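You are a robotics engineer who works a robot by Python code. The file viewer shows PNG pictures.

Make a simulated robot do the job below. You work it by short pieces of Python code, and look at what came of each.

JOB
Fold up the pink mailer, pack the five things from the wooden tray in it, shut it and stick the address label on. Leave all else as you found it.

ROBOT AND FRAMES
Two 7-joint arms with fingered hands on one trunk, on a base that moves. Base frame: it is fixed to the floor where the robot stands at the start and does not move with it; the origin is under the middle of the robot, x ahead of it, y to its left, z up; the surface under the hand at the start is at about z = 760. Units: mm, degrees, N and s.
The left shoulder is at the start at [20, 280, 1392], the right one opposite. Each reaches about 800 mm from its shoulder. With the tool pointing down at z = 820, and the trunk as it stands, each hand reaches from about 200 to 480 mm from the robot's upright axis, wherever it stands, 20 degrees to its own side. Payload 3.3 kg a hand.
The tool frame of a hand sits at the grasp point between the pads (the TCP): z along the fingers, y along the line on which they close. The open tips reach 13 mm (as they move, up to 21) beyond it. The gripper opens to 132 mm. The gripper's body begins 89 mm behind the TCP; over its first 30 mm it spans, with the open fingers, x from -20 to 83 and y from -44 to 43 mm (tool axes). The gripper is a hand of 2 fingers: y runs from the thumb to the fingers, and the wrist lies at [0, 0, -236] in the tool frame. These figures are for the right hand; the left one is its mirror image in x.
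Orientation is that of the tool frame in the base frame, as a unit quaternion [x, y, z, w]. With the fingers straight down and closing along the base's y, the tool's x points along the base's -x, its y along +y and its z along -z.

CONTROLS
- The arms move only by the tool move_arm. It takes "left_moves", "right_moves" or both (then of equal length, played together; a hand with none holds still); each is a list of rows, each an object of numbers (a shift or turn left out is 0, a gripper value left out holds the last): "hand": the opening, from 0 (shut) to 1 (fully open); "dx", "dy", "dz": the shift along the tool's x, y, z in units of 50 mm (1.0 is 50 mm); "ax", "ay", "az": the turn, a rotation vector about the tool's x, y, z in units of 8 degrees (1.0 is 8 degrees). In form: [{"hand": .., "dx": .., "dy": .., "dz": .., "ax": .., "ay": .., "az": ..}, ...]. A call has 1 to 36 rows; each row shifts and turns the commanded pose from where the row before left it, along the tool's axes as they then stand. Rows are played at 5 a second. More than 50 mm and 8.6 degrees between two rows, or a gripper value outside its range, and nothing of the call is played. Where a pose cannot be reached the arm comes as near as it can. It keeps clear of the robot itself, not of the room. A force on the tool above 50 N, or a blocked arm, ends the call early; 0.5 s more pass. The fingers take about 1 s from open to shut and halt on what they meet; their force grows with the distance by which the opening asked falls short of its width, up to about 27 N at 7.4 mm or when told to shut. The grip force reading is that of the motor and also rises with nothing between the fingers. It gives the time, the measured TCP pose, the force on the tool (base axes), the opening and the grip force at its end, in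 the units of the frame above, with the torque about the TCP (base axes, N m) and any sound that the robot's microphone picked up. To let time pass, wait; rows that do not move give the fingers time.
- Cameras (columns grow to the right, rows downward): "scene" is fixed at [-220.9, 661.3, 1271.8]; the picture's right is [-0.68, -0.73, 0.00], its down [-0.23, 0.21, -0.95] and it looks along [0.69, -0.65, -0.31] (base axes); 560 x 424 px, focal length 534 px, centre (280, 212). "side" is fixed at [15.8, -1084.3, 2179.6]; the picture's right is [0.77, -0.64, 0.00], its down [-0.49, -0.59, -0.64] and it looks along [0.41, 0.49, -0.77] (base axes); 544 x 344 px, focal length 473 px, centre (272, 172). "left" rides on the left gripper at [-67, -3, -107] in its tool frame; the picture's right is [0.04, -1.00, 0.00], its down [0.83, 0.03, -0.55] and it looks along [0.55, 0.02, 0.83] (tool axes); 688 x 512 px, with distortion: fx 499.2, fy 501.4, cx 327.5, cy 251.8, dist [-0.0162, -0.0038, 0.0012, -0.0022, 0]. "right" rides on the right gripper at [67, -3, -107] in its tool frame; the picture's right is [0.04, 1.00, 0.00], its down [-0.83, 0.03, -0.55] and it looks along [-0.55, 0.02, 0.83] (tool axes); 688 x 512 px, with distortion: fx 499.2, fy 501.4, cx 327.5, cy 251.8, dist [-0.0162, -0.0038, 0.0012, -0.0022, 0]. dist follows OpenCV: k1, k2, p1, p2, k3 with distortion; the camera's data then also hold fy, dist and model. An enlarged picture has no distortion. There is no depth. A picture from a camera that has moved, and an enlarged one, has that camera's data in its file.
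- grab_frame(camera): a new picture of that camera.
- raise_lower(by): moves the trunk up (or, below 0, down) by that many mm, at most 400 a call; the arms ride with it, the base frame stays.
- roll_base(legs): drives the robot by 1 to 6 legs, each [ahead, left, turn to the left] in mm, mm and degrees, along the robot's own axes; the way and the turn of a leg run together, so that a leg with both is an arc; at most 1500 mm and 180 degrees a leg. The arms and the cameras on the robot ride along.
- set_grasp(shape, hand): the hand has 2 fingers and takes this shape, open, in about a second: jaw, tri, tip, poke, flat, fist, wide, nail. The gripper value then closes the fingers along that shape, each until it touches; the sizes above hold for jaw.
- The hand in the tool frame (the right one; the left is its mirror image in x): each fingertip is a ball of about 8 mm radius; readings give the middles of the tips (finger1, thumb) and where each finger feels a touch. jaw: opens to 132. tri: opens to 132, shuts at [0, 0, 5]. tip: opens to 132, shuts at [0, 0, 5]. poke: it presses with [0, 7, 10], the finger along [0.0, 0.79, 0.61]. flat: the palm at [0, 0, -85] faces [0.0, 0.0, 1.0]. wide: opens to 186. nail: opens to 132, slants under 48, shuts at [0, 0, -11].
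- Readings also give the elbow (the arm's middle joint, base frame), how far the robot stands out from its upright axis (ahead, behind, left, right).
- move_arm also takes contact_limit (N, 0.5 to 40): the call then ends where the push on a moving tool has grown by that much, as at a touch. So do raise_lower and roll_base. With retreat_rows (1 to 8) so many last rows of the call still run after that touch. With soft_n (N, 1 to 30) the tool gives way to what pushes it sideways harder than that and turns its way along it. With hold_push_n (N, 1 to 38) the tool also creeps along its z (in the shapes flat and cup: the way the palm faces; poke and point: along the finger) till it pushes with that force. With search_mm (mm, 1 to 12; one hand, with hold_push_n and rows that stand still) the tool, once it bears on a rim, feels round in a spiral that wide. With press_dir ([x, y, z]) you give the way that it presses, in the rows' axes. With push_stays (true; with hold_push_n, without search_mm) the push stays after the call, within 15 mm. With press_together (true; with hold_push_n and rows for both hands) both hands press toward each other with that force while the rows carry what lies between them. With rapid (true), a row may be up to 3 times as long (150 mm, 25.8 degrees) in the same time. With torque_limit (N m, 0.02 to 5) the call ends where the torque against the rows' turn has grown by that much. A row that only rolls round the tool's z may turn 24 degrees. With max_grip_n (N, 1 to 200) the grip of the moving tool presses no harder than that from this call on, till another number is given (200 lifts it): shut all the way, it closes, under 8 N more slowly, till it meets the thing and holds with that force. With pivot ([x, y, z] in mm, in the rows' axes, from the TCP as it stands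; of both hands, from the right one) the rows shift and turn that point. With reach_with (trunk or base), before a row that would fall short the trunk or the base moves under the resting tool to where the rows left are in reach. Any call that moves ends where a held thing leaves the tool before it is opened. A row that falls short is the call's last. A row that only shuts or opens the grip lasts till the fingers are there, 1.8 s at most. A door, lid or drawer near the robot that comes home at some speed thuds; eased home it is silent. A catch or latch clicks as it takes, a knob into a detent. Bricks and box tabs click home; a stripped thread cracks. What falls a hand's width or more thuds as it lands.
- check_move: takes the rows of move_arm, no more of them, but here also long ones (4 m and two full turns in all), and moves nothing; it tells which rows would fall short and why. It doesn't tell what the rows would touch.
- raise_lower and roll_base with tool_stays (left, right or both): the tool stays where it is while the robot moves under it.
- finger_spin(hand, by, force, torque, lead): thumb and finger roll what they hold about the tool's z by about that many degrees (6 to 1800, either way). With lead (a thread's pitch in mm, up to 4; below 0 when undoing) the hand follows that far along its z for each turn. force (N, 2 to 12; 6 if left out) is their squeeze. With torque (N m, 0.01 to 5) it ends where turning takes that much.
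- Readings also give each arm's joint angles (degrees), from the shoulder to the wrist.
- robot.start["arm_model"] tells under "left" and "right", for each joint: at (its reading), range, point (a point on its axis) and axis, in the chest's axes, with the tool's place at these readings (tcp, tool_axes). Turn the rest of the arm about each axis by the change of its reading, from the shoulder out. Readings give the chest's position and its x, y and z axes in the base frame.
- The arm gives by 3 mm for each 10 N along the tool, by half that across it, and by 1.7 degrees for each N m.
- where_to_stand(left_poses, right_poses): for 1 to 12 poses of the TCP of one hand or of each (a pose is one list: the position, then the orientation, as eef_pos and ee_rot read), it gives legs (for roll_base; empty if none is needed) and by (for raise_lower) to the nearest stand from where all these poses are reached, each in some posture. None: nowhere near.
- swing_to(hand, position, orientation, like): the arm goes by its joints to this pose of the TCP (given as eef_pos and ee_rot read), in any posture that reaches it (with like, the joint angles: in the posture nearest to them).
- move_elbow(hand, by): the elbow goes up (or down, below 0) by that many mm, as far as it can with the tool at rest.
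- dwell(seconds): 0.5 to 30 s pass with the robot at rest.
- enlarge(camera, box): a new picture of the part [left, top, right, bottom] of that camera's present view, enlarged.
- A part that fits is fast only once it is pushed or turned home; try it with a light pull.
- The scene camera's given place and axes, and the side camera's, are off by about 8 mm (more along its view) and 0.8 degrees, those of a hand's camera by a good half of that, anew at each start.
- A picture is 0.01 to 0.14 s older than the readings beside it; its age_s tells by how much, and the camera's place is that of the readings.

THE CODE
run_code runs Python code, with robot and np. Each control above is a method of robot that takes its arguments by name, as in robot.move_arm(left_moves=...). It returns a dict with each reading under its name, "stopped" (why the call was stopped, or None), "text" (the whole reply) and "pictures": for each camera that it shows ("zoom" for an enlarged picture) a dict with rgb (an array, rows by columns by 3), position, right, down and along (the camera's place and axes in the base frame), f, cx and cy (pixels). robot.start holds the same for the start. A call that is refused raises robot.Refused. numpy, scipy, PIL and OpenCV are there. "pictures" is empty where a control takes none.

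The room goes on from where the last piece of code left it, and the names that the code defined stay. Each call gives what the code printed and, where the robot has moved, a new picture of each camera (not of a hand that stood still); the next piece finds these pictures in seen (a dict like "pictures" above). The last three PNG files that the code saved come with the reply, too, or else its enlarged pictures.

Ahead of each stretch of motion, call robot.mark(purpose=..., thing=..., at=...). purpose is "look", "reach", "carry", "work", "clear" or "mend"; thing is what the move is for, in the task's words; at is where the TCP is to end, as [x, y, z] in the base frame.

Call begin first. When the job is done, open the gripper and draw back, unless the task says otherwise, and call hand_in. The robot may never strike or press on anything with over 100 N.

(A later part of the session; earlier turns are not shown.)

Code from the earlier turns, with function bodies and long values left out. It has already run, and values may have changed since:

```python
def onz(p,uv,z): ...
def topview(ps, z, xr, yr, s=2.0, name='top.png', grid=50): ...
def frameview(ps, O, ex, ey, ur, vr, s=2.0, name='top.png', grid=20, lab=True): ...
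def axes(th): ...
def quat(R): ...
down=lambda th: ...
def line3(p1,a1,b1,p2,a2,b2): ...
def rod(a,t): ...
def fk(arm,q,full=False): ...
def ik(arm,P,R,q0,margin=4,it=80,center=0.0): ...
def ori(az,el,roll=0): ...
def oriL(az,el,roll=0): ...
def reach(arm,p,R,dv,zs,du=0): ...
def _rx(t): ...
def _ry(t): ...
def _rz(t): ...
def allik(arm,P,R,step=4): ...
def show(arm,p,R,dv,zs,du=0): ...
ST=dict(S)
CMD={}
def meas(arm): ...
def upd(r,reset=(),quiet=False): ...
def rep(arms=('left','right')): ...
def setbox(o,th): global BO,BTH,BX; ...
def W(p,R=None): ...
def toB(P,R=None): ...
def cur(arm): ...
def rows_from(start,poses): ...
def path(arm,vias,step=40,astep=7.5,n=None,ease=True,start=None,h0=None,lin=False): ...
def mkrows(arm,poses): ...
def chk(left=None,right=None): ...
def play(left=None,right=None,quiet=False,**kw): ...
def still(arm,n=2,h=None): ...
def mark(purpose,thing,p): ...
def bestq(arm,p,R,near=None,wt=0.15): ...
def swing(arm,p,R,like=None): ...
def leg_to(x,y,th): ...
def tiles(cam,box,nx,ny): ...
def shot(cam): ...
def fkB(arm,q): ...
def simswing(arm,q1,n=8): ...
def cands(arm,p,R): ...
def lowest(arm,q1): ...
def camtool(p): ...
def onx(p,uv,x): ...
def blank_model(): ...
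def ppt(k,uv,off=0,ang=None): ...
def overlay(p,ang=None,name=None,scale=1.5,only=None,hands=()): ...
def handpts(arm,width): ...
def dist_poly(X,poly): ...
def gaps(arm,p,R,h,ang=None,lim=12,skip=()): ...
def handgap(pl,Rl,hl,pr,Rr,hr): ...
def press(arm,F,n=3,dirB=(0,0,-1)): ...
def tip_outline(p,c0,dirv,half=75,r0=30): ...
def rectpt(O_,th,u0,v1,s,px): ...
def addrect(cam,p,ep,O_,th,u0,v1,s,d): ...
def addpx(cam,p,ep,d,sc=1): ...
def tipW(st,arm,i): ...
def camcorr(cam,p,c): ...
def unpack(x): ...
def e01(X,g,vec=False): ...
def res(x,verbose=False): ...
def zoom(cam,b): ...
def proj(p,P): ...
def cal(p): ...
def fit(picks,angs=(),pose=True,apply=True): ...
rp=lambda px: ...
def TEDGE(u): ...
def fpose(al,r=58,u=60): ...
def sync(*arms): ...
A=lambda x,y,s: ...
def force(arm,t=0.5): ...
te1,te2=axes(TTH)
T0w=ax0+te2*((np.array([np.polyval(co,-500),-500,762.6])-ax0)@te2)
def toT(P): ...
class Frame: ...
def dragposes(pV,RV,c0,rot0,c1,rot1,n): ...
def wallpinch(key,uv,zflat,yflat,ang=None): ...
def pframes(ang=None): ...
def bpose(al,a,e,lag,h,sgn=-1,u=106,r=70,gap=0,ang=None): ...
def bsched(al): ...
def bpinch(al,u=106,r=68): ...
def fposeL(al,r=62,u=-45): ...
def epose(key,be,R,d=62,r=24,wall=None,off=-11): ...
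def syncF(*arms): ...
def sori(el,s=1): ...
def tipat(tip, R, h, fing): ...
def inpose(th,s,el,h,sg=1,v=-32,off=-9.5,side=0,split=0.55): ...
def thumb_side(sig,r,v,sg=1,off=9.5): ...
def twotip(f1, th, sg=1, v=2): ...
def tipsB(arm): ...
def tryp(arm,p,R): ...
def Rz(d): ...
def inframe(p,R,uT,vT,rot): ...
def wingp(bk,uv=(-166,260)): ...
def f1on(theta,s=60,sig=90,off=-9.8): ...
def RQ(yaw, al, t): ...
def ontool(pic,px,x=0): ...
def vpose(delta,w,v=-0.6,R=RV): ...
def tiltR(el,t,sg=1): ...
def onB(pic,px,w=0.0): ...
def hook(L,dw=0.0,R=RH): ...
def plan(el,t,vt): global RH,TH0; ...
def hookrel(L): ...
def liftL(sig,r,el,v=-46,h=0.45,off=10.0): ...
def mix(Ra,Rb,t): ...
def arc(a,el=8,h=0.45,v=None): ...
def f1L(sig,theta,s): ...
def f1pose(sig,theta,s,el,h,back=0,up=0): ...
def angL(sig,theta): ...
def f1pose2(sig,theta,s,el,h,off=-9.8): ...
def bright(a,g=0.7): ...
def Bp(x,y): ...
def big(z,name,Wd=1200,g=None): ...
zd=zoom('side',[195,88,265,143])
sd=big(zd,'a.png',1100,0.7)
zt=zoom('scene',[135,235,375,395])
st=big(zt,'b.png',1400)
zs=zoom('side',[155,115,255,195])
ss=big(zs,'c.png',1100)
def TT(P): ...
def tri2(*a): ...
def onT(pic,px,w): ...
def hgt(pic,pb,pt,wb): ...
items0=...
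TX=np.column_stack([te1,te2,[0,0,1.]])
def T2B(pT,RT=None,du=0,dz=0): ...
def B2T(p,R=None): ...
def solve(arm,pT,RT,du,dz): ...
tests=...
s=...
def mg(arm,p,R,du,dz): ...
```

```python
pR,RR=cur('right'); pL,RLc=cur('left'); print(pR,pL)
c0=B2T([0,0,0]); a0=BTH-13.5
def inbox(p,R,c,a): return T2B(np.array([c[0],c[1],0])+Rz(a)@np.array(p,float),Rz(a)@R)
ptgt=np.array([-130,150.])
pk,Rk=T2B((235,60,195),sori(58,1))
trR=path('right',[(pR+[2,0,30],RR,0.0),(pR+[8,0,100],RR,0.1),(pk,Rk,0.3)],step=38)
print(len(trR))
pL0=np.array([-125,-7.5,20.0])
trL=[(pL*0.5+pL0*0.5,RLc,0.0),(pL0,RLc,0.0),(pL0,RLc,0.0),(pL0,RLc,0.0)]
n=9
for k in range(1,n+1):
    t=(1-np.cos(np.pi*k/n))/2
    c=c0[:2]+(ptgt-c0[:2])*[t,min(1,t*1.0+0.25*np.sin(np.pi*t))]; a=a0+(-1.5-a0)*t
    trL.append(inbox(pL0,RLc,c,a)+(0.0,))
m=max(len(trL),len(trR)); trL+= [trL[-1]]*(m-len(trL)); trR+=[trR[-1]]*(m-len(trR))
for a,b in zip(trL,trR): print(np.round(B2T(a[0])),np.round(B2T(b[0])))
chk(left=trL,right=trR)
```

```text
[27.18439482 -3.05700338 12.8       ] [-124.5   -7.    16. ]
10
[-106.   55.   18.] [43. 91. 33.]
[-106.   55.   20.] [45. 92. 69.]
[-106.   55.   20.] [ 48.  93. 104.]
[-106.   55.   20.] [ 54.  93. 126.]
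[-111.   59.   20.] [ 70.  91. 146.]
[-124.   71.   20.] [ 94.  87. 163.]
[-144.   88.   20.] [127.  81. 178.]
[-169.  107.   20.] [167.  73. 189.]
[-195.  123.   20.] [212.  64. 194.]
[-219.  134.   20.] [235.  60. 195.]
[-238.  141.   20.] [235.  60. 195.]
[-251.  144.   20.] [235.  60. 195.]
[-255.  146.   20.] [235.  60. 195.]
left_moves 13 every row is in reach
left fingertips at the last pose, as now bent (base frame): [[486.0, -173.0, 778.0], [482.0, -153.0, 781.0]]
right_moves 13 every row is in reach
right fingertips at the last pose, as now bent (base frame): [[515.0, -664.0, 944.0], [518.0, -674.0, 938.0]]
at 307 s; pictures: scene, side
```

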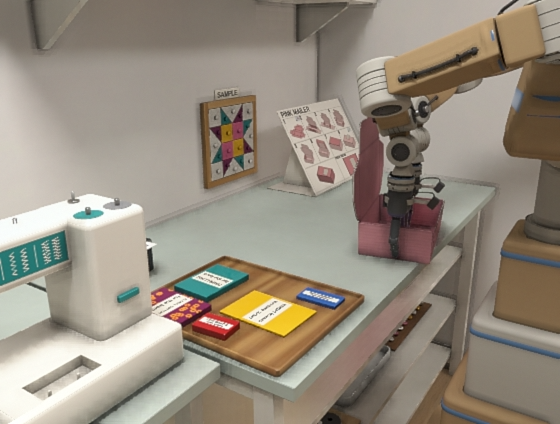

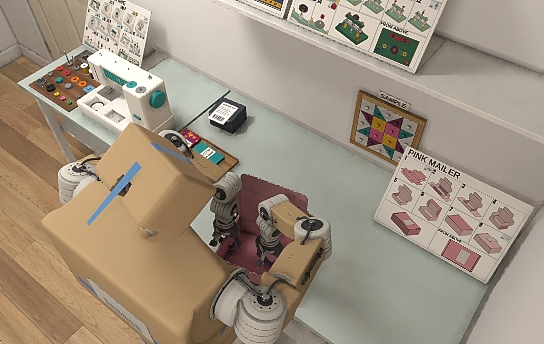

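```python
mark('carry','pink mailer: away from the table edge, next to the tray',trL[-1][0])
r=play(left=trL,right=trR,max_grip_n=14); rep(); print(tipsB('left'))
sync('right'); cL=CMD['left']
setbox(T0w+TX@np.array([ptgt[0],ptgt[1],0]),13.5); rep()
pr=shot('right'); overlay(pr,None,'ovr.png',1.5)
z3=zoom('scene',[290,90,440,290]); overlay(z3,None,'z.png',1.7)
z1=zoom('side',[170,140,330,280]); overlay(z1,None,'z2.png',1.7)
```

```text
left joints allow a turn about the tool's z of: [240.0, -140.0]|right joints allow a turn about the tool's z of: [120.0, -220.0]
left t 311.2 box [-251.5  112.7   20.8] cmd-meas [ 0.  -0.5 -0.8] ang 0.2 F [0.2 0.2 0. ] w 10.8 g 14.4 q [  77   22 -114   73  -60   -5   51]
right t 311.2 box [212.8 -75.  183.2] cmd-meas [-2.8  1.1 11.8] ang 1.3 F [-0.1  0.   0.2] w 39.3 g 0.0 q [ 77  68 -89 118 -57  12  51]
[array([-239. ,  109.9,   15.9]), array([-260.4,  114.8,   17.6])]
left t 311.2 box [-125.3   -3.8   20.8] cmd-meas [ 0.1 -0.5 -0.8] ang 0.2 F [0.2 0.3 0. ] w 10.8 g 14.4 q [  77   22 -114   73  -60   -5   51]
right t 311.2 box [368.  -90.5 183.2] cmd-meas [0. 0. 0.] ang 0.0 F [-0.1  0.   0.2] w 39.3 g 0.0 q [ 77  68 -89 118 -57  12  51]
at 311 s; pictures: scene, right, left, side, ovr.png, z.png, z2.png
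```

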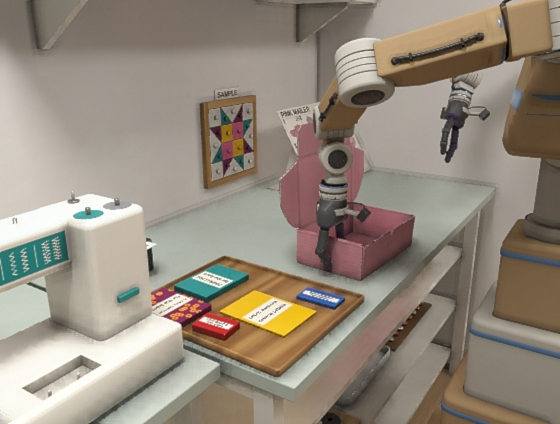

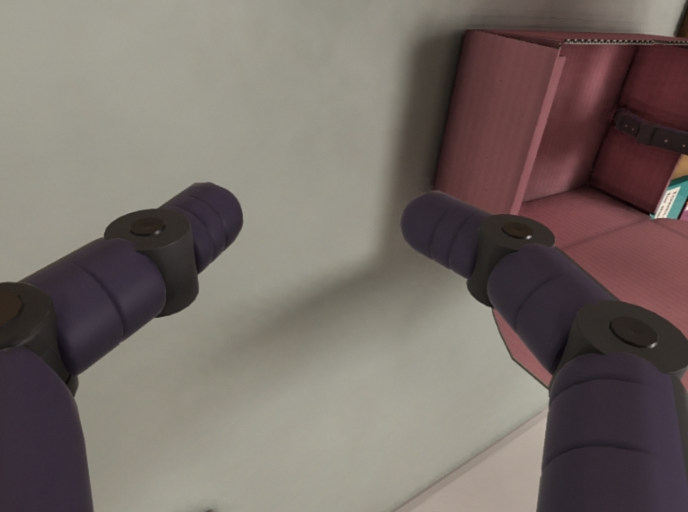

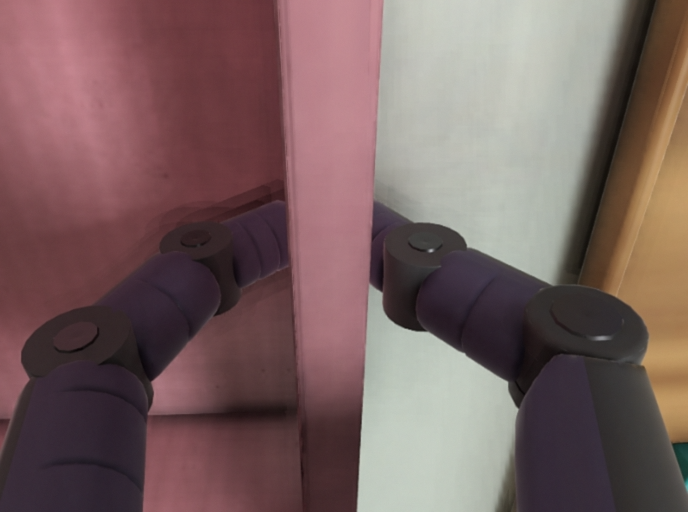

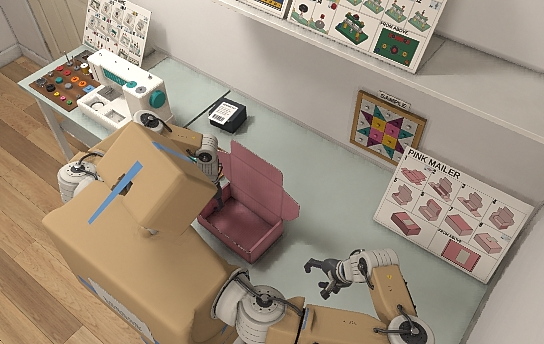

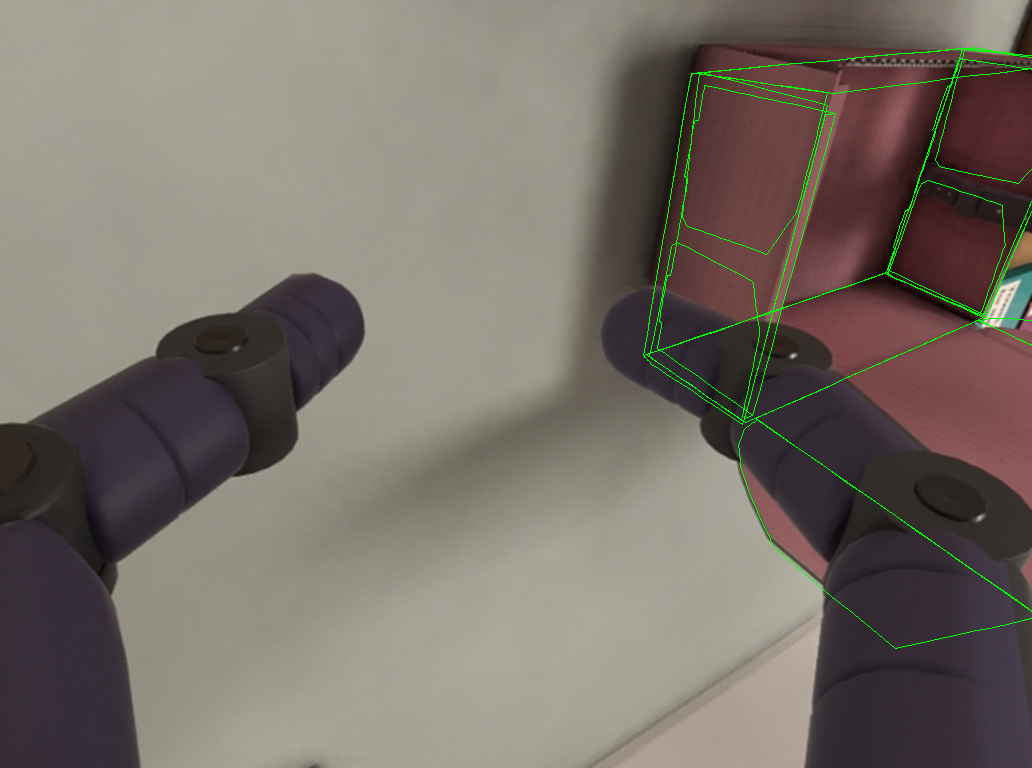

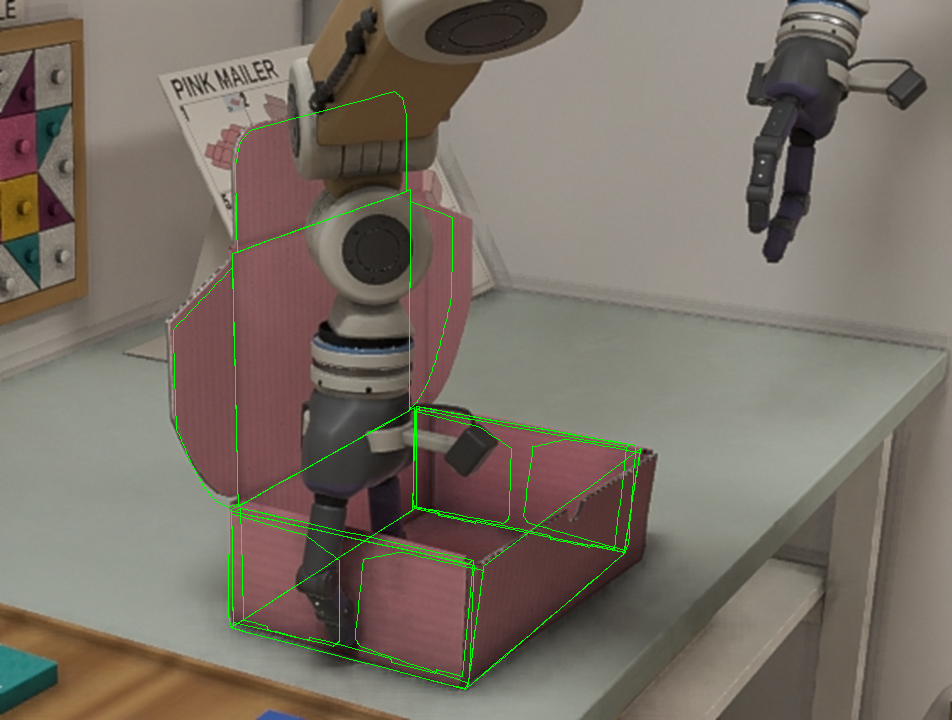

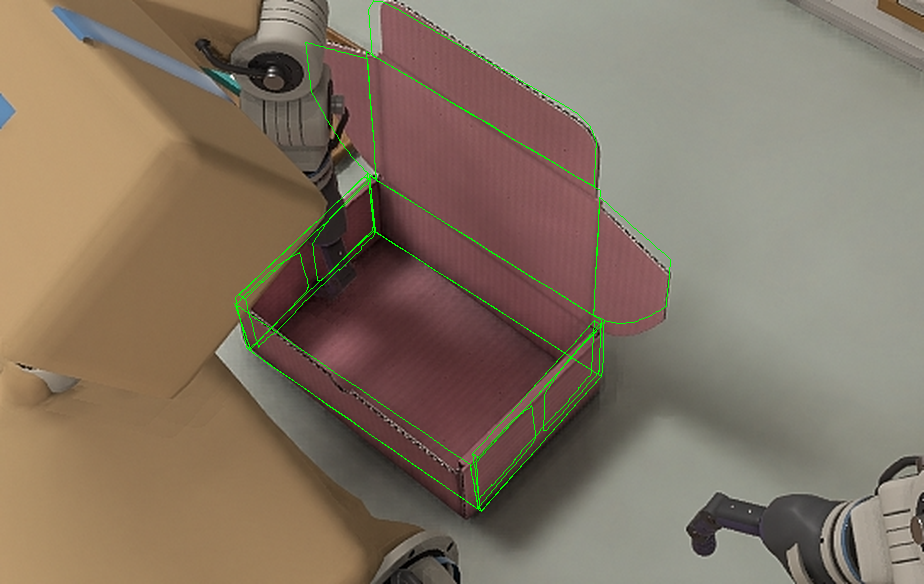

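```python
picks=[(pr,A(700,46,1.5),'sideR',(128.5,-82),-0.9),(pr,A(838,72,1.5),'sideR',(207.3,-83),-0.9),(pr,A(886,277,1.5),'base',(-120.7,80.4)),(pr,A(772,543,1.5),'wingR',(186,229)),
 (z3,A(470,686,1.7),'sideL',(-128.5,-82),-0.9),(z3,A(229,626,1.7),'sideL',(-128.5,82),-0.9),(z3,A(645,560,1.7),'sideR',(128.5,-82),-0.9),(z1,A(467,517,1.7),'sideR',(128.5,-82),-0.9)]
fit(picks,angs=(),pose=True,apply=True); rep(); print(np.round(B2T([0,0,0])),BTH-13.5)
pl=shot('left'); print([onT(pl,np.array(p),w) for p,w in [((657,10),-2),((582,272),-2),((672,5),10),((596,275),10)]])
du=-100
T2={'pat v':((-466,170,16),oriL(-90,88)),'pat v camL':((-466,170,16),ori(90,90)),'pat u':((-466,170,16),tiltR(90,5,-1)),'towel35':((-431,335,18),tiltR(90,35,-1)),'towel25':((-431,335,18),tiltR(90,25,-1)),'cot35':((-562,325,18),tiltR(90,35,-1)),'cot42':((-562,325,18),tiltR(90,42,-1)),
 'red':((-569,212,18),tiltR(90,15,-1)),'blue':((-363,115,16),tiltR(90,5,-1)),'box35':((-130,143,25),tiltR(90,35,-1)),'box15':((-130,143,25),tiltR(90,15,-1)),'box v':((-130,143,16),oriL(-90,80)),'boxT60':((-130,143,25),oriL(0,60)),'towelT':((-431,335,18),oriL(0,55)),'cotT':((-562,325,18),oriL(0,55))}
for k,v in T2.items():
    s=solve('left',*v,du,0); print(k,None if s is None else (s[0].tolist(),s[1],np.round(s[2]).tolist()))
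```

```text
shift [ 0.5 -5.6 -2.4] {} res [1.3 2.3 4.9 6.9 4.6 2.7 3.4 3.4]
left t 311.2 box [-125.7   -3.4   20.8] cmd-meas [ 0.1 -0.5 -0.8] ang 0.2 F [0.2 0.3 0. ] w 10.8 g 14.4 q [  77   22 -114   73  -60   -5   51]
right t 311.2 box [370.7 -69.6 183.2] cmd-meas [0. 0. 0.] ang 0.0 F [-0.1  0.   0.2] w 39.3 g 0.0 q [ 77  68 -89 118 -57  12  51]
[-130.  144.    0.] -2.385595387999281
[array([-341.9,  103. ,   -2. ]), array([-340. ,  181.9,   -2. ]), array([-337.3,  100.1,   10. ]), array([-337. ,  174.1,   10. ])]
pat v ([76.0, 33.0, -115.0, 59.0, -54.0, 7.0, 120.0], 30, [-519.0, 5.0, 432.0])
pat v camL ([75.0, 32.0, -113.0, 59.0, -57.0, 4.0, 120.0], 27, [-515.0, 7.0, 430.0])
pat u ([74.0, 38.0, -110.0, 69.0, -53.0, -4.0, 32.0], 31, [-539.0, -8.0, 430.0])
towel35 ([64.0, 26.0, -101.0, 46.0, -23.0, -14.0, 16.0], 44, [-485.0, -0.0, 380.0])
towel25 ([45.0, 7.0, -3.0, 32.0, -13.0, -50.0, -80.0], 30, [-418.0, -18.0, 324.0])
cot35 ([44.0, 8.0, 45.0, 32.0, 0.0, -44.0, -136.0], 30, [-442.0, -29.0, 317.0])
cot42 ([59.0, 37.0, -106.0, 39.0, -7.0, 1.0, 12.0], 37, [-535.0, -33.0, 373.0])
red ([29.0, 19.0, 21.0, 56.0, -42.0, -71.0, -76.0], 42, [-487.0, -90.0, 283.0])
blue ([76.0, 31.0, -115.0, 89.0, -54.0, -16.0, 56.0], 30, [-510.0, 10.0, 432.0])
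box35 ([37.0, 6.0, -83.0, 83.0, -8.0, -77.0, 0.0], 29, [-383.0, -65.0, 275.0])
box15 None
box v None
boxT60 ([45.0, 2.0, -80.0, 77.0, -48.0, -71.0, -144.0], 25, [-364.0, -33.0, 304.0])
towelT ([38.0, 17.0, -24.0, 46.0, -22.0, -38.0, 128.0], 40, [-458.0, -50.0, 301.0])
cotT ([44.0, 8.0, 45.0, 32.0, 0.0, -44.0, 44.0], 30, [-442.0, -29.0, 317.0])
at 311 s; pictures: none, as the robot has not moved
```

```python
zt2=zoom('scene',[135,235,375,395]); zs2=zoom('side',[155,115,255,195])
print({k:(np.round(zt[k],2) if k!='rgb' and not isinstance(zt[k],str) else None) for k in ('position','f','cx','cy','along')})
print({k:(np.round(zt2[k],2)) for k in ('position','f','cx','cy','along')})
sc=shot('scene'); print({k:np.round(sc[k],2) for k in ('position','f','cx','cy','along')})
print(onT(sc,np.array([364,291]),11),onT(zt2,A(1335,410,2.5),11), proj(zt2,onz(sc,np.array([364,291]),773.6))*2.5)
frameview([zt2],T0w+[0,0,10],te1,te2,(-700,-250),(-30,480),s=2.0,name='top.png',grid=50)
```

```text
{'position': array([-220.9,  661.3, 1271.8]), 'f': np.float64(1244.7), 'cx': np.float64(338.3), 'cy': np.float64(-28.3), 'along': array([ 0.69, -0.65, -0.31])}
{'position': array([-220.9,  661.3, 1271.8]), 'f': np.float64(1244.7), 'cx': np.float64(338.3), 'cy': np.float64(-28.3), 'along': array([ 0.69, -0.65, -0.31])}
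{'position': array([-220.9,  661.3, 1271.8]), 'f': np.float64(533.5), 'cx': np.float64(280.0), 'cy': np.float64(212.0), 'along': array([ 0.69, -0.65, -0.31])}
[-293.3   58.5   11. ] [-307.6   52.1   11. ] [1335.52353056  389.95056083]
at 311 s; pictures: top.png
```

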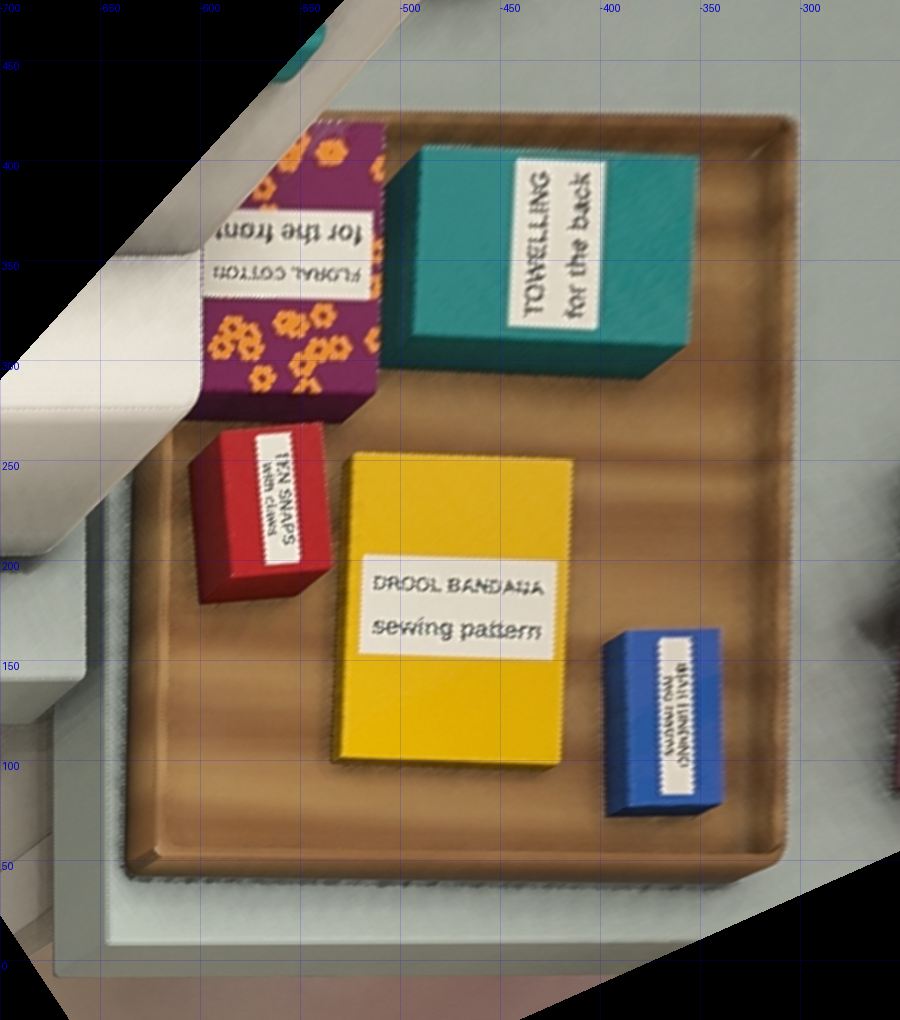

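```python
def onT(pic,px,w): return TT(onz(cal(pic),px,762.6+w))
print('tray edge, left cam',[onT(pl,np.array(p),w) for p,w in [((657,10),-2),((582,272),-2),((672,5),10),((596,275),10)]])
for n,a,b in [('towel BR',(482,233),(720,364)),('towel BL',(230,353),(523,231)),('cotton BR',(168,367),(517,205)),('tray',(522,183),(843,388)),('label FR',(129,117),(707,82)),('disp bottom',(105,268),(795,163))]:
    P,e=tri2((cal(zt),A(*a,st)),(cal(zs),A(*b,ss))); print(n,TT(P),e)
for n,(pp,w) in items0.items():
    c=np.array([onT(zt,A(*p,st),w)[:2] for p in pp]); e=np.diff(np.vstack([c,c[:1]]),axis=0)
    print(n,c.tolist(),'len',np.round(np.linalg.norm(e,axis=1)),'ang',np.round(np.degrees(np.arctan2(e[:,1],e[:,0]))),'ctr',np.round((c[0]+c[2])/2))
print('side:',[onT(zs,A(*p,ss),15).tolist() for p in [(720,364),(523,231),(517,205),(385,116),(843,388)]])
print('table corner',onT(zt,A(925,962,st),-2))
print([onT(zd,A(*p,sd),-2) for p in [(302,458),(590,580),(763,388)]])
print([onT(zd,A(*p,sd),71) for p in [(467,174),(657,251),(462,463),(271,380),(283,322),(540,432)]])
```

```text
tray edge, left cam [array([-340.3,  103.3,   -2. ]), array([-338.5,  179.2,   -2. ]), array([-335.5,  100.3,   10. ]), array([-335.3,  171.2,   10. ])]
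towel BR [-386.9  357.4   16.7] [0.5, 0.5]
towel BL [-515.2  363.3   18. ] [0.2, 0.2]
cotton BR [-531.5  376.4   15.5] [0.8, 0.8]
tray [-334.3  381.7   13.2] [0.3, 0.3]
label FR [-471.8  451.6   72.3] [0.0, 0.0]
disp bottom [-456.6  489.1   -2.9] [0.6, 0.6]
towel [[-383.7, 360.6], [-388.4, 271.1], [-518.4, 277.2], [-510.7, 368.2]] len [ 90. 130.  91. 127.] ang [-93. 177.  85.  -3.] ctr [-451.  319.]
pattern [[-428.4, 227.6], [-435.8, 78.7], [-539.5, 83.8], [-533.9, 229.8]] len [149. 104. 146. 106.] ang [-93. 177.  88.  -1.] ctr [-484.  156.]
blue [[-365.6, 141.4], [-363.5, 56.1], [-406.4, 56.3], [-407.9, 140.5]] len [85. 43. 84. 42.] ang [-89. 180.  91.   1.] ctr [-386.   99.]
red [[-562.2, 235.3], [-556.6, 164.8], [-603.7, 161.4], [-608.5, 230.7]] len [71. 47. 69. 47.] ang [ -85. -176.   94.    6.] ctr [-583.  198.]
cotton [[-530.3, 378.5], [-534.8, 249.4], [-621.3, 245.1]] len [129.  87. 161.] ang [ -92. -177.   56.] ctr [-576.  312.]
tray [[-330.5, 384.7], [-333.6, 30.4], [-633.5, 33.3]] len [354. 300. 464.] ang [-91. 179.  49.] ctr [-482.  209.]
side: [[-387.7, 357.9, 15.0], [-517.3, 364.9, 15.0], [-531.2, 375.7, 15.0], [-623.1, 380.9, 15.0], [-333.4, 380.9, 15.0]]
table corner [-644.2   -1.8   -2. ]
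[array([-571.6,  473.4,   -2. ]), array([-456.1,  488.6,   -2. ]), array([-469.1,  594.7,   -2. ])]
[array([-562.8,  557.1,   71. ]), array([-487.3,  566.7,   71. ]), array([-472.2,  451.7,   71. ]), array([-547.2,  443. ,   71. ]), array([-562.8,  465.8,   71. ]), array([-461.6,  477.8,   71. ])]
at 311 s; pictures: none, as the robot has not moved
```

```python
IT={'pattern':(-484.5,155,-2.5,105,148,3),'towel':(-452,316,-3,130,90,12),'cotton':(-578,313,-2.5,90,130,12),'red':(-583,198,4.5,47,70,12),'blue':(-386,99,1,43,85,7)}
for du,dz in [(-40,-120),(-40,-170),(-80,-120),(-80,-170),(-120,-120),(-120,-170)]:
    print('du',du,'dz',dz,'label',mg('left',(-510,458,72),oriL(6.5,12,90),du,dz),mg('left',(-510,458,72),oriL(6.5,12,-90),du,dz))
    for t in (8,15,24):
        print('   t',t,{k[:3]:mg('left',(v[0],v[1],18),tiltR(90,t,-1),du,dz) for k,v in IT.items()},'box',mg('left',(-130,144,15),tiltR(90,t,-1),du,dz),mg('left',(-130,130,125),tiltR(90,t,-1),du,dz),'ancR',mg('right',(-130,144,40),tiltR(84,t),du,dz))
for t in (0,8,12,15,20,24,30,35):
    print(t,[gaps('left',np.array([0,dv,13.5]),tiltR(90,t,-1),0.85,lim=30,skip=('base','table','sideL','inL','stripL','feL','beL','sideR','inR','stripR','feR','beR')) for dv in (0,10)])
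```

```text
du -40 dz -120 label -- --
   t 8 {'pat': '25', 'tow': '26', 'cot': '--', 'red': '26', 'blu': '15'} box 23 24 ancR --
   t 15 {'pat': '29', 'tow': '36', 'cot': '--', 'red': '29', 'blu': '15'} box 21 23 ancR --
   t 24 {'pat': '35', 'tow': '38', 'cot': '36', 'red': '38', 'blu': '17'} box 19 21 ancR --
du -40 dz -170 label 41 41
   t 8 {'pat': '17', 'tow': '27', 'cot': '--', 'red': '22', 'blu': '10'} box 23 23 ancR --
   t 15 {'pat': '21', 'tow': '28', 'cot': '--', 'red': '26', 'blu': '19'} box 21 25 ancR --
   t 24 {'pat': '26', 'tow': '31', 'cot': '37', 'red': '32', 'blu': '11'} box 20 24 ancR --
du -80 dz -120 label 30 30
   t 8 {'pat': '25', 'tow': '31', 'cot': '--', 'red': '25', 'blu': '19'} box  4 11 ancR --
   t 15 {'pat': '28', 'tow': '36', 'cot': '26', 'red': '28', 'blu': '21'} box 12 12 ancR --
   t 24 {'pat': '34', 'tow': '36', 'cot': '42', 'red': '38', 'blu': '15'} box 13  3 ancR --
du -80 dz -170 label 48 48
   t 8 {'pat': '19', 'tow': '27', 'cot': '--', 'red': '24', 'blu': '17'} box  8 19 ancR --
   t 15 {'pat': '23', 'tow': '25', 'cot': '31', 'red': '25', 'blu': ' 8'} box  9 12 ancR --
   t 24 {'pat': '20', 'tow': '32', 'cot': '35', 'red': '30', 'blu': ' 0'} box  4  4 ancR --
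du -120 dz -120 label 37 36
   t 8 {'pat': '25', 'tow': '30', 'cot': '--', 'red': '25', 'blu': '21'} box -- -- ancR --
   t 15 {'pat': '26', 'tow': '33', 'cot': '35', 'red': '28', 'blu': '17'} box -- -- ancR --
   t 24 {'pat': '29', 'tow': '33', 'cot': '40', 'red': '34', 'blu': '15'} box -- -- ancR --
du -120 dz -170 label 52 52
   t 8 {'pat': '20', 'tow': '26', 'cot': '27', 'red': '23', 'blu': '20'} box -- -- ancR --
   t 15 {'pat': '20', 'tow': '24', 'cot': '32', 'red': '25', 'blu': '17'} box -- -- ancR --
   t 24 {'pat': '25', 'tow': '30', 'cot': '31', 'red': '29', 'blu': ' 0'} box -- -- ancR --
0 [{'table': (2.2, 't2.5')}, {'lid': (28.3, 'wrist'), 'tuck': (27.7, 'wrist'), 'table': (2.2, 't2.5')}]
8 [{'front': (19.5, 'cam'), 'table': (2.2, 't2.5')}, {'front': (21.5, 'cam'), 'table': (2.2, 't2.5')}]
12 [{'front': (13.5, 'cam'), 'table': (2.3, 't2.5')}, {'front': (13.8, 'cam'), 'table': (2.3, 't2.5')}]
15 [{'front': (9.9, 'cam'), 'table': (2.4, 't2.5')}, {'front': (8.3, 'cam'), 'table': (2.4, 't2.5')}]
20 [{'front': (6.2, 'cam'), 'table': (2.5, 't2.5')}, {'front': (0.8, 'cam'), 'table': (2.5, 't2.5')}]
24 [{'front': (6.2, 'cam'), 'table': (2.6, 't2.5')}, {'front': (-2.3, 'cam'), 'table': (2.6, 't2.5')}]
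30 [{'front': (10.1, 'cam'), 'table': (2.9, 't2.5')}, {'front': (1.2, 'cam'), 'table': (2.9, 't2.5')}]
35 [{'front': (7.9, 'cam'), 'table': (3.1, 't2.5')}, {'front': (0.9, 'cam'), 'table': (3.1, 't2.5')}]
at 311 s; pictures: none, as the robot has not moved
```

```python
bc=np.array([-130,144,0.])
for du,dz in [(0,-90),(0,-120),(0,-160),(0,-200),(-40,-120)]:
    print('du',du,'dz',dz,'label',mg('left',(-510,458,72),oriL(6.5,12,90),du,dz),mg('left',(-510,458,72),oriL(6.5,5,90),du,dz))
    for t in (8,15,28,35):
        print('   t',t,{k[:3]:mg('left',(v[0],v[1],18),tiltR(90,t,-1),du,dz) for k,v in IT.items()},'box',mg('left',bc+[0,0,15],tiltR(90,t,-1),du,dz),mg('left',bc+[0,-15,125],tiltR(90,t,-1),du,dz))
    print('   ancR',[(az,el,mg('right',bc+[0,-10,40],ori(az,el),du,dz)) for az in (45,70) for el in (45,60)],'wingR',[mg('right',bc+p,sori(35,1),du,dz) for p in ([170,92,130],[90,40,130])],'wingL',[mg('left',bc+p,sori(35,-1),du,dz) for p in ([-170,92,130],[-90,40,130])])
```

```text
du 0 dz -90 label -- --
   t 8 {'pat': '25', 'tow': '--', 'cot': '--', 'red': '32', 'blu': '21'} box 22 21
   t 15 {'pat': '31', 'tow': '32', 'cot': '--', 'red': '34', 'blu': '30'} box 24 25
   t 28 {'pat': '45', 'tow': '43', 'cot': '--', 'red': '48', 'blu': '23'} box 22 18
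   t 35 {'pat': '42', 'tow': '50', 'cot': '30', 'red': '55', 'blu': '21'} box 28  5
   ancR [(45, 45, '22'), (45, 60, '--'), (70, 45, '26'), (70, 60, '--')] wingR ['47', '45'] wingL ['23', '44']
du 0 dz -120 label -- --
   t 8 {'pat': '25', 'tow': '--', 'cot': '--', 'red': '27', 'blu': '20'} box 23 22
   t 15 {'pat': '29', 'tow': '36', 'cot': '--', 'red': '29', 'blu': '26'} box 23 22
   t 28 {'pat': '41', 'tow': '41', 'cot': '25', 'red': '42', 'blu': '18'} box 20 19
   t 35 {'pat': '38', 'tow': '47', 'cot': '40', 'red': '53', 'blu': '15'} box 22  0
   ancR [(45, 45, '20'), (45, 60, '--'), (70, 45, '24'), (70, 60, '--')] wingR ['47', '46'] wingL ['23', '41']
du 0 dz -160 label 22 --
   t 8 {'pat': '23', 'tow': '23', 'cot': '--', 'red': '19', 'blu': '19'} box 25 23
   t 15 {'pat': '24', 'tow': '32', 'cot': '--', 'red': '25', 'blu': '19'} box 21 22
   t 28 {'pat': '34', 'tow': '36', 'cot': '37', 'red': '37', 'blu': '10'} box 22 18
   t 35 {'pat': '33', 'tow': '43', 'cot': '44', 'red': '45', 'blu': ' 9'} box 14 13
   ancR [(45, 45, '20'), (45, 60, '--'), (70, 45, '19'), (70, 60, '--')] wingR ['46', '47'] wingL ['22', '40']
du 0 dz -200 label 39 33
   t 8 {'pat': '24', 'tow': '25', 'cot': '--', 'red': '20', 'blu': ' 8'} box 22 22
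   t 15 {'pat': '22', 'tow': '28', 'cot': '--', 'red': '22', 'blu': '18'} box 24 26
   t 28 {'pat': '27', 'tow': '32', 'cot': '37', 'red': '32', 'blu': ' 9'} box 18 15
   t 35 {'pat': '30', 'tow': '39', 'cot': '41', 'red': '36', 'blu': '--'} box 18 --
   ancR [(45, 45, '--'), (45, 60, '--'), (70, 45, '20'), (70, 60, '--')] wingR ['46', '47'] wingL ['20', '38']
du -40 dz -120 label -- --
   t 8 {'pat': '25', 'tow': '26', 'cot': '--', 'red': '26', 'blu': '15'} box 23 23
   t 15 {'pat': '29', 'tow': '36', 'cot': '--', 'red': '29', 'blu': '15'} box 21 24
   t 28 {'pat': '36', 'tow': '39', 'cot': '43', 'red': '44', 'blu': '15'} box 18 14
   t 35 {'pat': '33', 'tow': '45', 'cot': '47', 'red': '52', 'blu': '13'} box 20 --
   ancR [(45, 45, '25'), (45, 60, '--'), (70, 45, '24'), (70, 60, '16')] wingR ['46', '51'] wingL ['34', '45']
at 311 s; pictures: none, as the robot has not moved
```

```python
def grasp_pose(c,w,t,rot,dv=0,du=0):
    Rr=Rz(rot); return T2B(np.array([c[0],c[1],w])+Rr@[du,dv,0],Rr@tiltR(90,t,-1))
pL,RLc=cur('left')
pa_,Ra_=grasp_pose(IT['pattern'],135,10,-2.5,dv=-35)
trL=[(pL,RLc,0.14),(pL+[0,0,2],RLc,0.26)]
trL+=path('left',[(pL+[-2,0,55],RLc,0.32),(pL+[-25,-6,108],mix(RLc,Ra_,0.3),0.45),(pa_,Ra_,0.95)],start=(trL[-1][0],RLc),h0=0.26,step=42)
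for q in trL: print(np.round(q[0]),round(q[2],2),gaps('left',*q,lim=10))
chk(left=trL)
mark('reach','sewing pattern',pa_)
r=play(left=trL); rep(['left'])
if not r['stopped']:
    r=robot.raise_lower(by=-150,tool_stays='both'); upd(r); print(r['stopped'],r['chest position']); rep(); sync('left','right')
pl=shot('left'); pr=shot('right')
frameview([cal(pl)],T0w+[0,0,8],te1,te2,(-680,-300),(40,420),s=2.6,name='top.png',grid=20)
```

```text
[-126.   -4.   20.] 0.14 {'base': (6.1, 'f2.5'), 'feL': (8.5, 'f2.5'), 'sideL': (5.7, 't2.5'), 'inL': (4.3, 'f2.5'), 'table': (8.1, 'f2.5')}
[-126.   -4.   22.] 0.26 {'base': (7.8, 'f2.5'), 'table': (9.8, 'f2.5')}
[-126.   -4.   44.] 0.28 {}
[-128.   -4.   78.] 0.33 {}
[-140.   -7.  117.] 0.41 {}
[-159.  -12.  129.] 0.49 {}
[-183.  -16.  131.] 0.57 {}
[-212.  -21.  133.] 0.66 {}
[-247.  -26.  134.] 0.74 {}
[-287.  -31.  135.] 0.83 {}
[-333.  -37.  135.] 0.91 {}
[-355.  -39.  135.] 0.95 {}
left_moves 12 every row is in reach
left fingertips at the last pose, as now bent (base frame): [[408.0, 44.0, 894.0], [404.0, 65.0, 895.0]]
left joints allow a turn about the tool's z of: [200.0, -150.0]
left t 315.2 box [-355.8  -39.3  135.5] cmd-meas [ 0.6  0.1 -0.5] ang 0.2 F [1.1 0.7 0.2] w 125.0 g 0.1 q [  97   69 -116   96  -60   -4   23]
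None [163.3, -499.7, 1121.7]
left t 318.0 box [-355.5  -39.2  134.5] cmd-meas [ 0.3 -0.   0.5] ang 0.2 F [-0.1 -0.6 -0.2] w 125.0 g 0.2 q [ 129   70 -119  102  -84    8   28]
right t 318.0 box [368.6 -67.5 186.2] cmd-meas [ 2.1 -2.1 -3. ] ang 0.2 F [0.4 0.9 0. ] w 39.3 g 0.1 q [103  69 -79 126 -73  31  68]
at 318 s; pictures: scene, left, side, top.png
```

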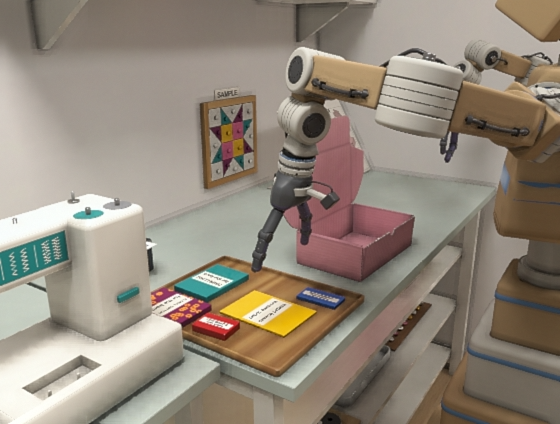

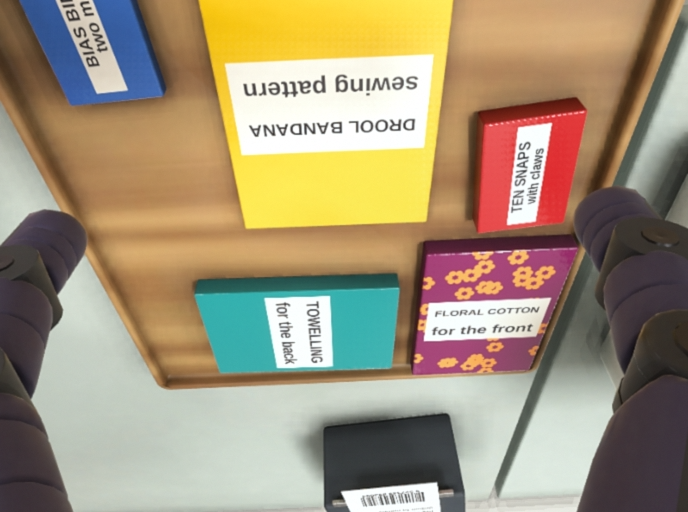

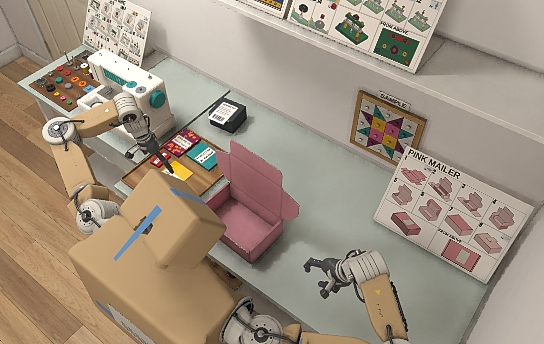

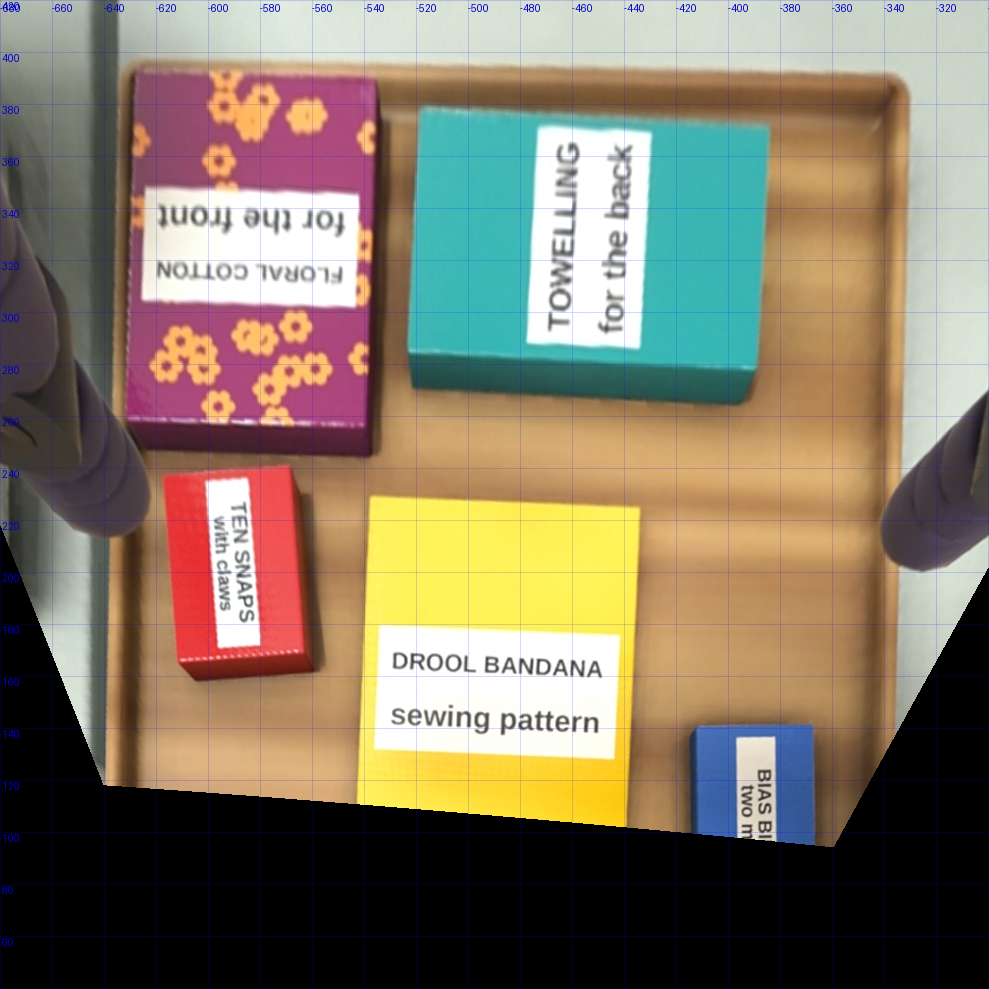

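```python
plT=pl
for n,a,b in [('pat BR',(696,386),(245.5,227)),('pat BL',(496,510),(427,221)),('tow FR',(664,292),(196,293)),('tow FL',(414,428),(399,288)),('tow BL',(230,353),(391,368)),('tow BR',(482,233),(217,373)),('tow FR bot',(664,322),(196,281)),
              ('cot FR',(446,470),(425,255)),('cot BR',(168,367),(413,375)),('red FR',(613,572),(481,123)),('red FL',(523,645),(587,111)),('red BL',(333,585),(565,224)),('red FL bot',(523,681),(577,98)),('blue BR',(1003,368),(72,105)),('blue BL',(941,416),(163,97)),('label FR',(129,117),(341,491))]:
    P,e=tri2((cal(zt),A(*a,st)),(cal(pl),np.array(b))); print(n,TT(P),e)
for w in (4,6,8): print(w,[onT(pl,np.array(p),w).tolist() for p in [(245.5,227),(427,221),(199,2),(452,2)]])
print([onT(pl,np.array(p),17).tolist() for p in [(196,293),(399,288),(391,368),(217,373),(425,255),(579,249),(531,371),(413,375),(481,123),(587,111),(565,224),(478,232)]])
print([onT(pl,np.array(p),4).tolist() for p in [(196,281),(397,274),(425,241),(574,235),(479,109),(577,98)]])
print(ST['left_fingertips'], TT(np.array(ST['left_elbow'])))
```

```text
pat BR [-434.7  222.6    9.7] [0.4, 0.4]
pat BL [-537.9  226.9    9.3] [0.7, 0.7]
tow FR [-396.1  264.9   19.3] [0.3, 0.3]
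tow FL [-521.9  274.    17.5] [0.0, 0.0]
tow BL [-517.2  361.4   19.1] [0.4, 0.4]
tow BR [-386.3  358.4   16.4] [0.1, 0.1]
tow FR bot [-392.6  268.2    5.5] [0.0, 0.0]
cot FR [-536.8  247.6   16.5] [0.0, 0.0]
cot BR [-534.1  374.4   17.7] [0.0, 0.0]
red FR [-558.8  163.    16.6] [0.0, 0.0]
red FL [-606.5  159.6   17.5] [0.6, 0.6]
red BL [-612.4  227.6   18.6] [0.8, 0.8]
red FL bot [-606.6  159.8    5.3] [0.3, 0.3]
blue BR [-371.3  138.3   13.3] [0.2, 0.2]
blue BL [-413.9  137.7   13.7] [0.8, 0.8]
label FR [-472.5  450.7   72.3] [0.4, 0.4]
4 [[-433.1, 227.0, 4.0], [-539.1, 232.4, 4.0], [-438.3, 103.1, 4.0], [-543.4, 112.2, 4.0]]
6 [[-433.6, 225.3, 6.0], [-538.7, 230.6, 6.0], [-438.9, 102.5, 6.0], [-543.0, 111.5, 6.0]]
8 [[-434.2, 223.6, 8.0], [-538.3, 228.8, 8.0], [-439.4, 101.9, 8.0], [-542.5, 110.8, 8.0]]
[[-395.1, 267.0, 17.0], [-522.0, 274.6, 17.0], [-517.4, 364.1, 17.0], [-386.6, 357.4, 17.0], [-536.7, 247.1, 17.0], [-626.7, 250.7, 17.0], [-624.3, 379.5, 17.0], [-534.2, 375.5, 17.0], [-558.6, 162.7, 17.0], [-607.1, 160.6, 17.0], [-613.7, 230.2, 17.0], [-565.7, 231.7, 17.0]]
[[-391.9, 269.8, 4.0], [-522.2, 275.7, 4.0], [-538.8, 248.2, 4.0], [-628.8, 251.7, 4.0], [-560.7, 162.7, 4.0], [-607.4, 160.9, 4.0]]
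[[0.4, 71.5, 4.6], [0.7, -71.3, 5.5]] [-549.4 -130.8  420.5]
at 318 s; pictures: none, as the robot has not moved
```

```python
IT={'pattern':(-489.7,152.5,-2.8,104,146,9),'towel':(-455.5,315.5,-3.0,130,90,17.5),'cotton':(-580.5,313,-2.0,90,129,17.5),'red':(-585.5,195.5,3.5,48,69,17.5),'blue':(-392.5,96,0.8,43,85,13.3)}
pg,Rg=grasp_pose(IT['pattern'],22.5,10,-2.8,dv=-1.0)
trL=path('left',[(pg+[0,-6,45],Rg,0.9),(pg,Rg,0.89)],step=35)
chk(left=trL)
mark('reach','sewing pattern',pg+[0,0,-4])
r=play(left=trL); rep(['left']); print([TT(W(t,np.eye(3))[0]) for t in tipsB('left')])
pl=shot('left')
```

```text
left_moves 5 every row is in reach
left fingertips at the last pose, as now bent (base frame): [[448.0, -4.0, 781.0], [422.0, 135.0, 781.0]]
left joints allow a turn about the tool's z of: [200.0, -150.0]
left t 319.5 box [-360.5   -9.3   20.7] cmd-meas [0.2 1.4 1.8] ang 0.3 F [ 0.1 -1.2  0.5] w 117.4 g 0.1 q [ 112   64 -127   92  -61    3   24]
[array([-423.5,  147.6,   14.8]), array([-556.7,  153.9,   15.8])]
at 319 s; pictures: scene, left, side
```

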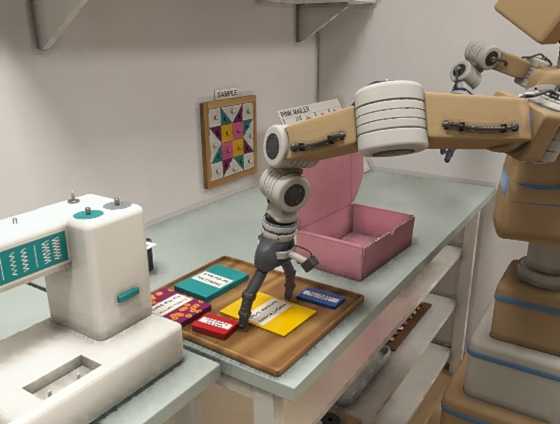

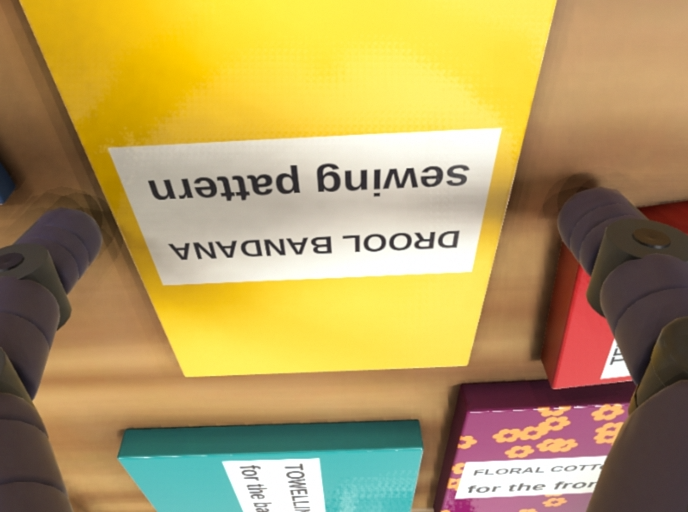

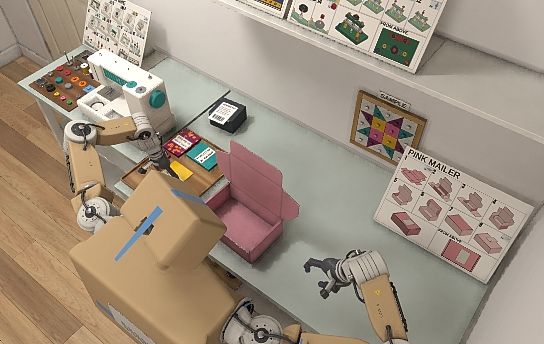

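```python
p,R=cur('left'); dn=[float(x) for x in R.T@np.array([0,0,-1.])]
r=play(left=[(p,R,0.89),(p,R,0.89),(p,R,0.68),(p,R,0.68),(p,R,0.68)],hold_push_n=2,press_dir=dn,max_grip_n=7); rep(['left'])
print([TT(W(t,np.eye(3))[0]) for t in tipsB('left')], r.get('left_touch'), r.get('left_fingertips'))
```

```text
left joints allow a turn about the tool's z of: [200.0, -150.0]
left t 321.6 box [-359.9   -9.    20.7] cmd-meas [0. 0. 0.] ang 0.0 F [0.4 0.3 2.8] w 83.0 g 1.4 q [ 112   64 -127   92  -61    4   24]
[array([-440.8,  148.7,   16. ]), array([-539.4,  153.8,   15.9])] [[-2.3, 48.5, 13.5], [-0.9, -49.7, 13.2]] [[0.0, 48.7, 4.9], [-0.1, -50.0, 4.8]]
at 322 s; pictures: scene, left, side
```

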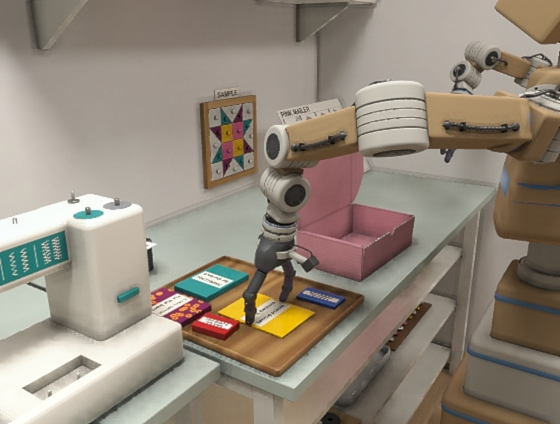

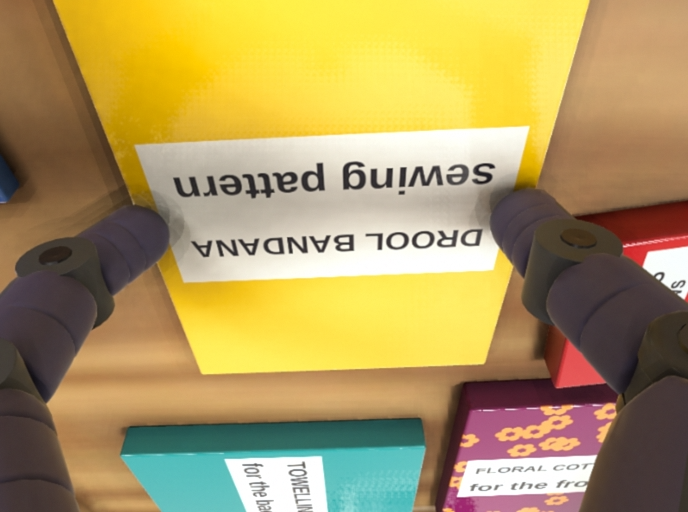

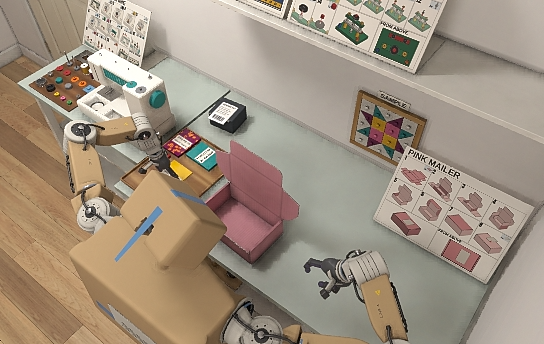

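```python
sync('left'); p,R=cur('left')
mark('mend','sewing pattern',p+[0,0,-3])
r=play(left=[(p+[0,0,1.5],R,0.75),(p+[-0.5,0,1.5],R,0.87),(p+[-1,0,0.5],R,0.87),(p+[-1,0,-2],R,0.87)]); rep(['left']); print([TT(W(t,np.eye(3))[0]) for t in tipsB('left')])
r=press('left',3,4); rep(['left']); print([TT(W(t,np.eye(3))[0]) for t in tipsB('left')], r.get('left_touch'), r.get('left_mean force'))
```

```text
left joints allow a turn about the tool's z of: [200.0, -150.0]
left t 323.3 box [-362.1  -10.1   19.2] cmd-meas [ 1.3  1.1 -0.5] ang 0.1 F [ 0.8 -0.6  0.5] w 115.2 g 0.3 q [ 112   64 -127   92  -61    3   24]
[array([-426.4,  147.6,   13.5]), array([-557.5,  153.9,   13.8])]
left joints allow a turn about the tool's z of: [200.0, -150.0]
left t 324.3 box [-361.3  -10.7   16. ] cmd-meas [0. 0. 0.] ang 0.0 F [-1.2 -1.2  3.4] w 115.1 g 0.1 q [ 111   64 -127   92  -60    3   24]
[array([-426.6,  146.2,   11.6]), array([-556.6,  153.2,   10.6])] [[-5.0, 69.3, 12.9], [-5.3, -71.6, 13.0]] [-0.25, 0.41, 1.86]
at 324 s; pictures: scene, left, side
```

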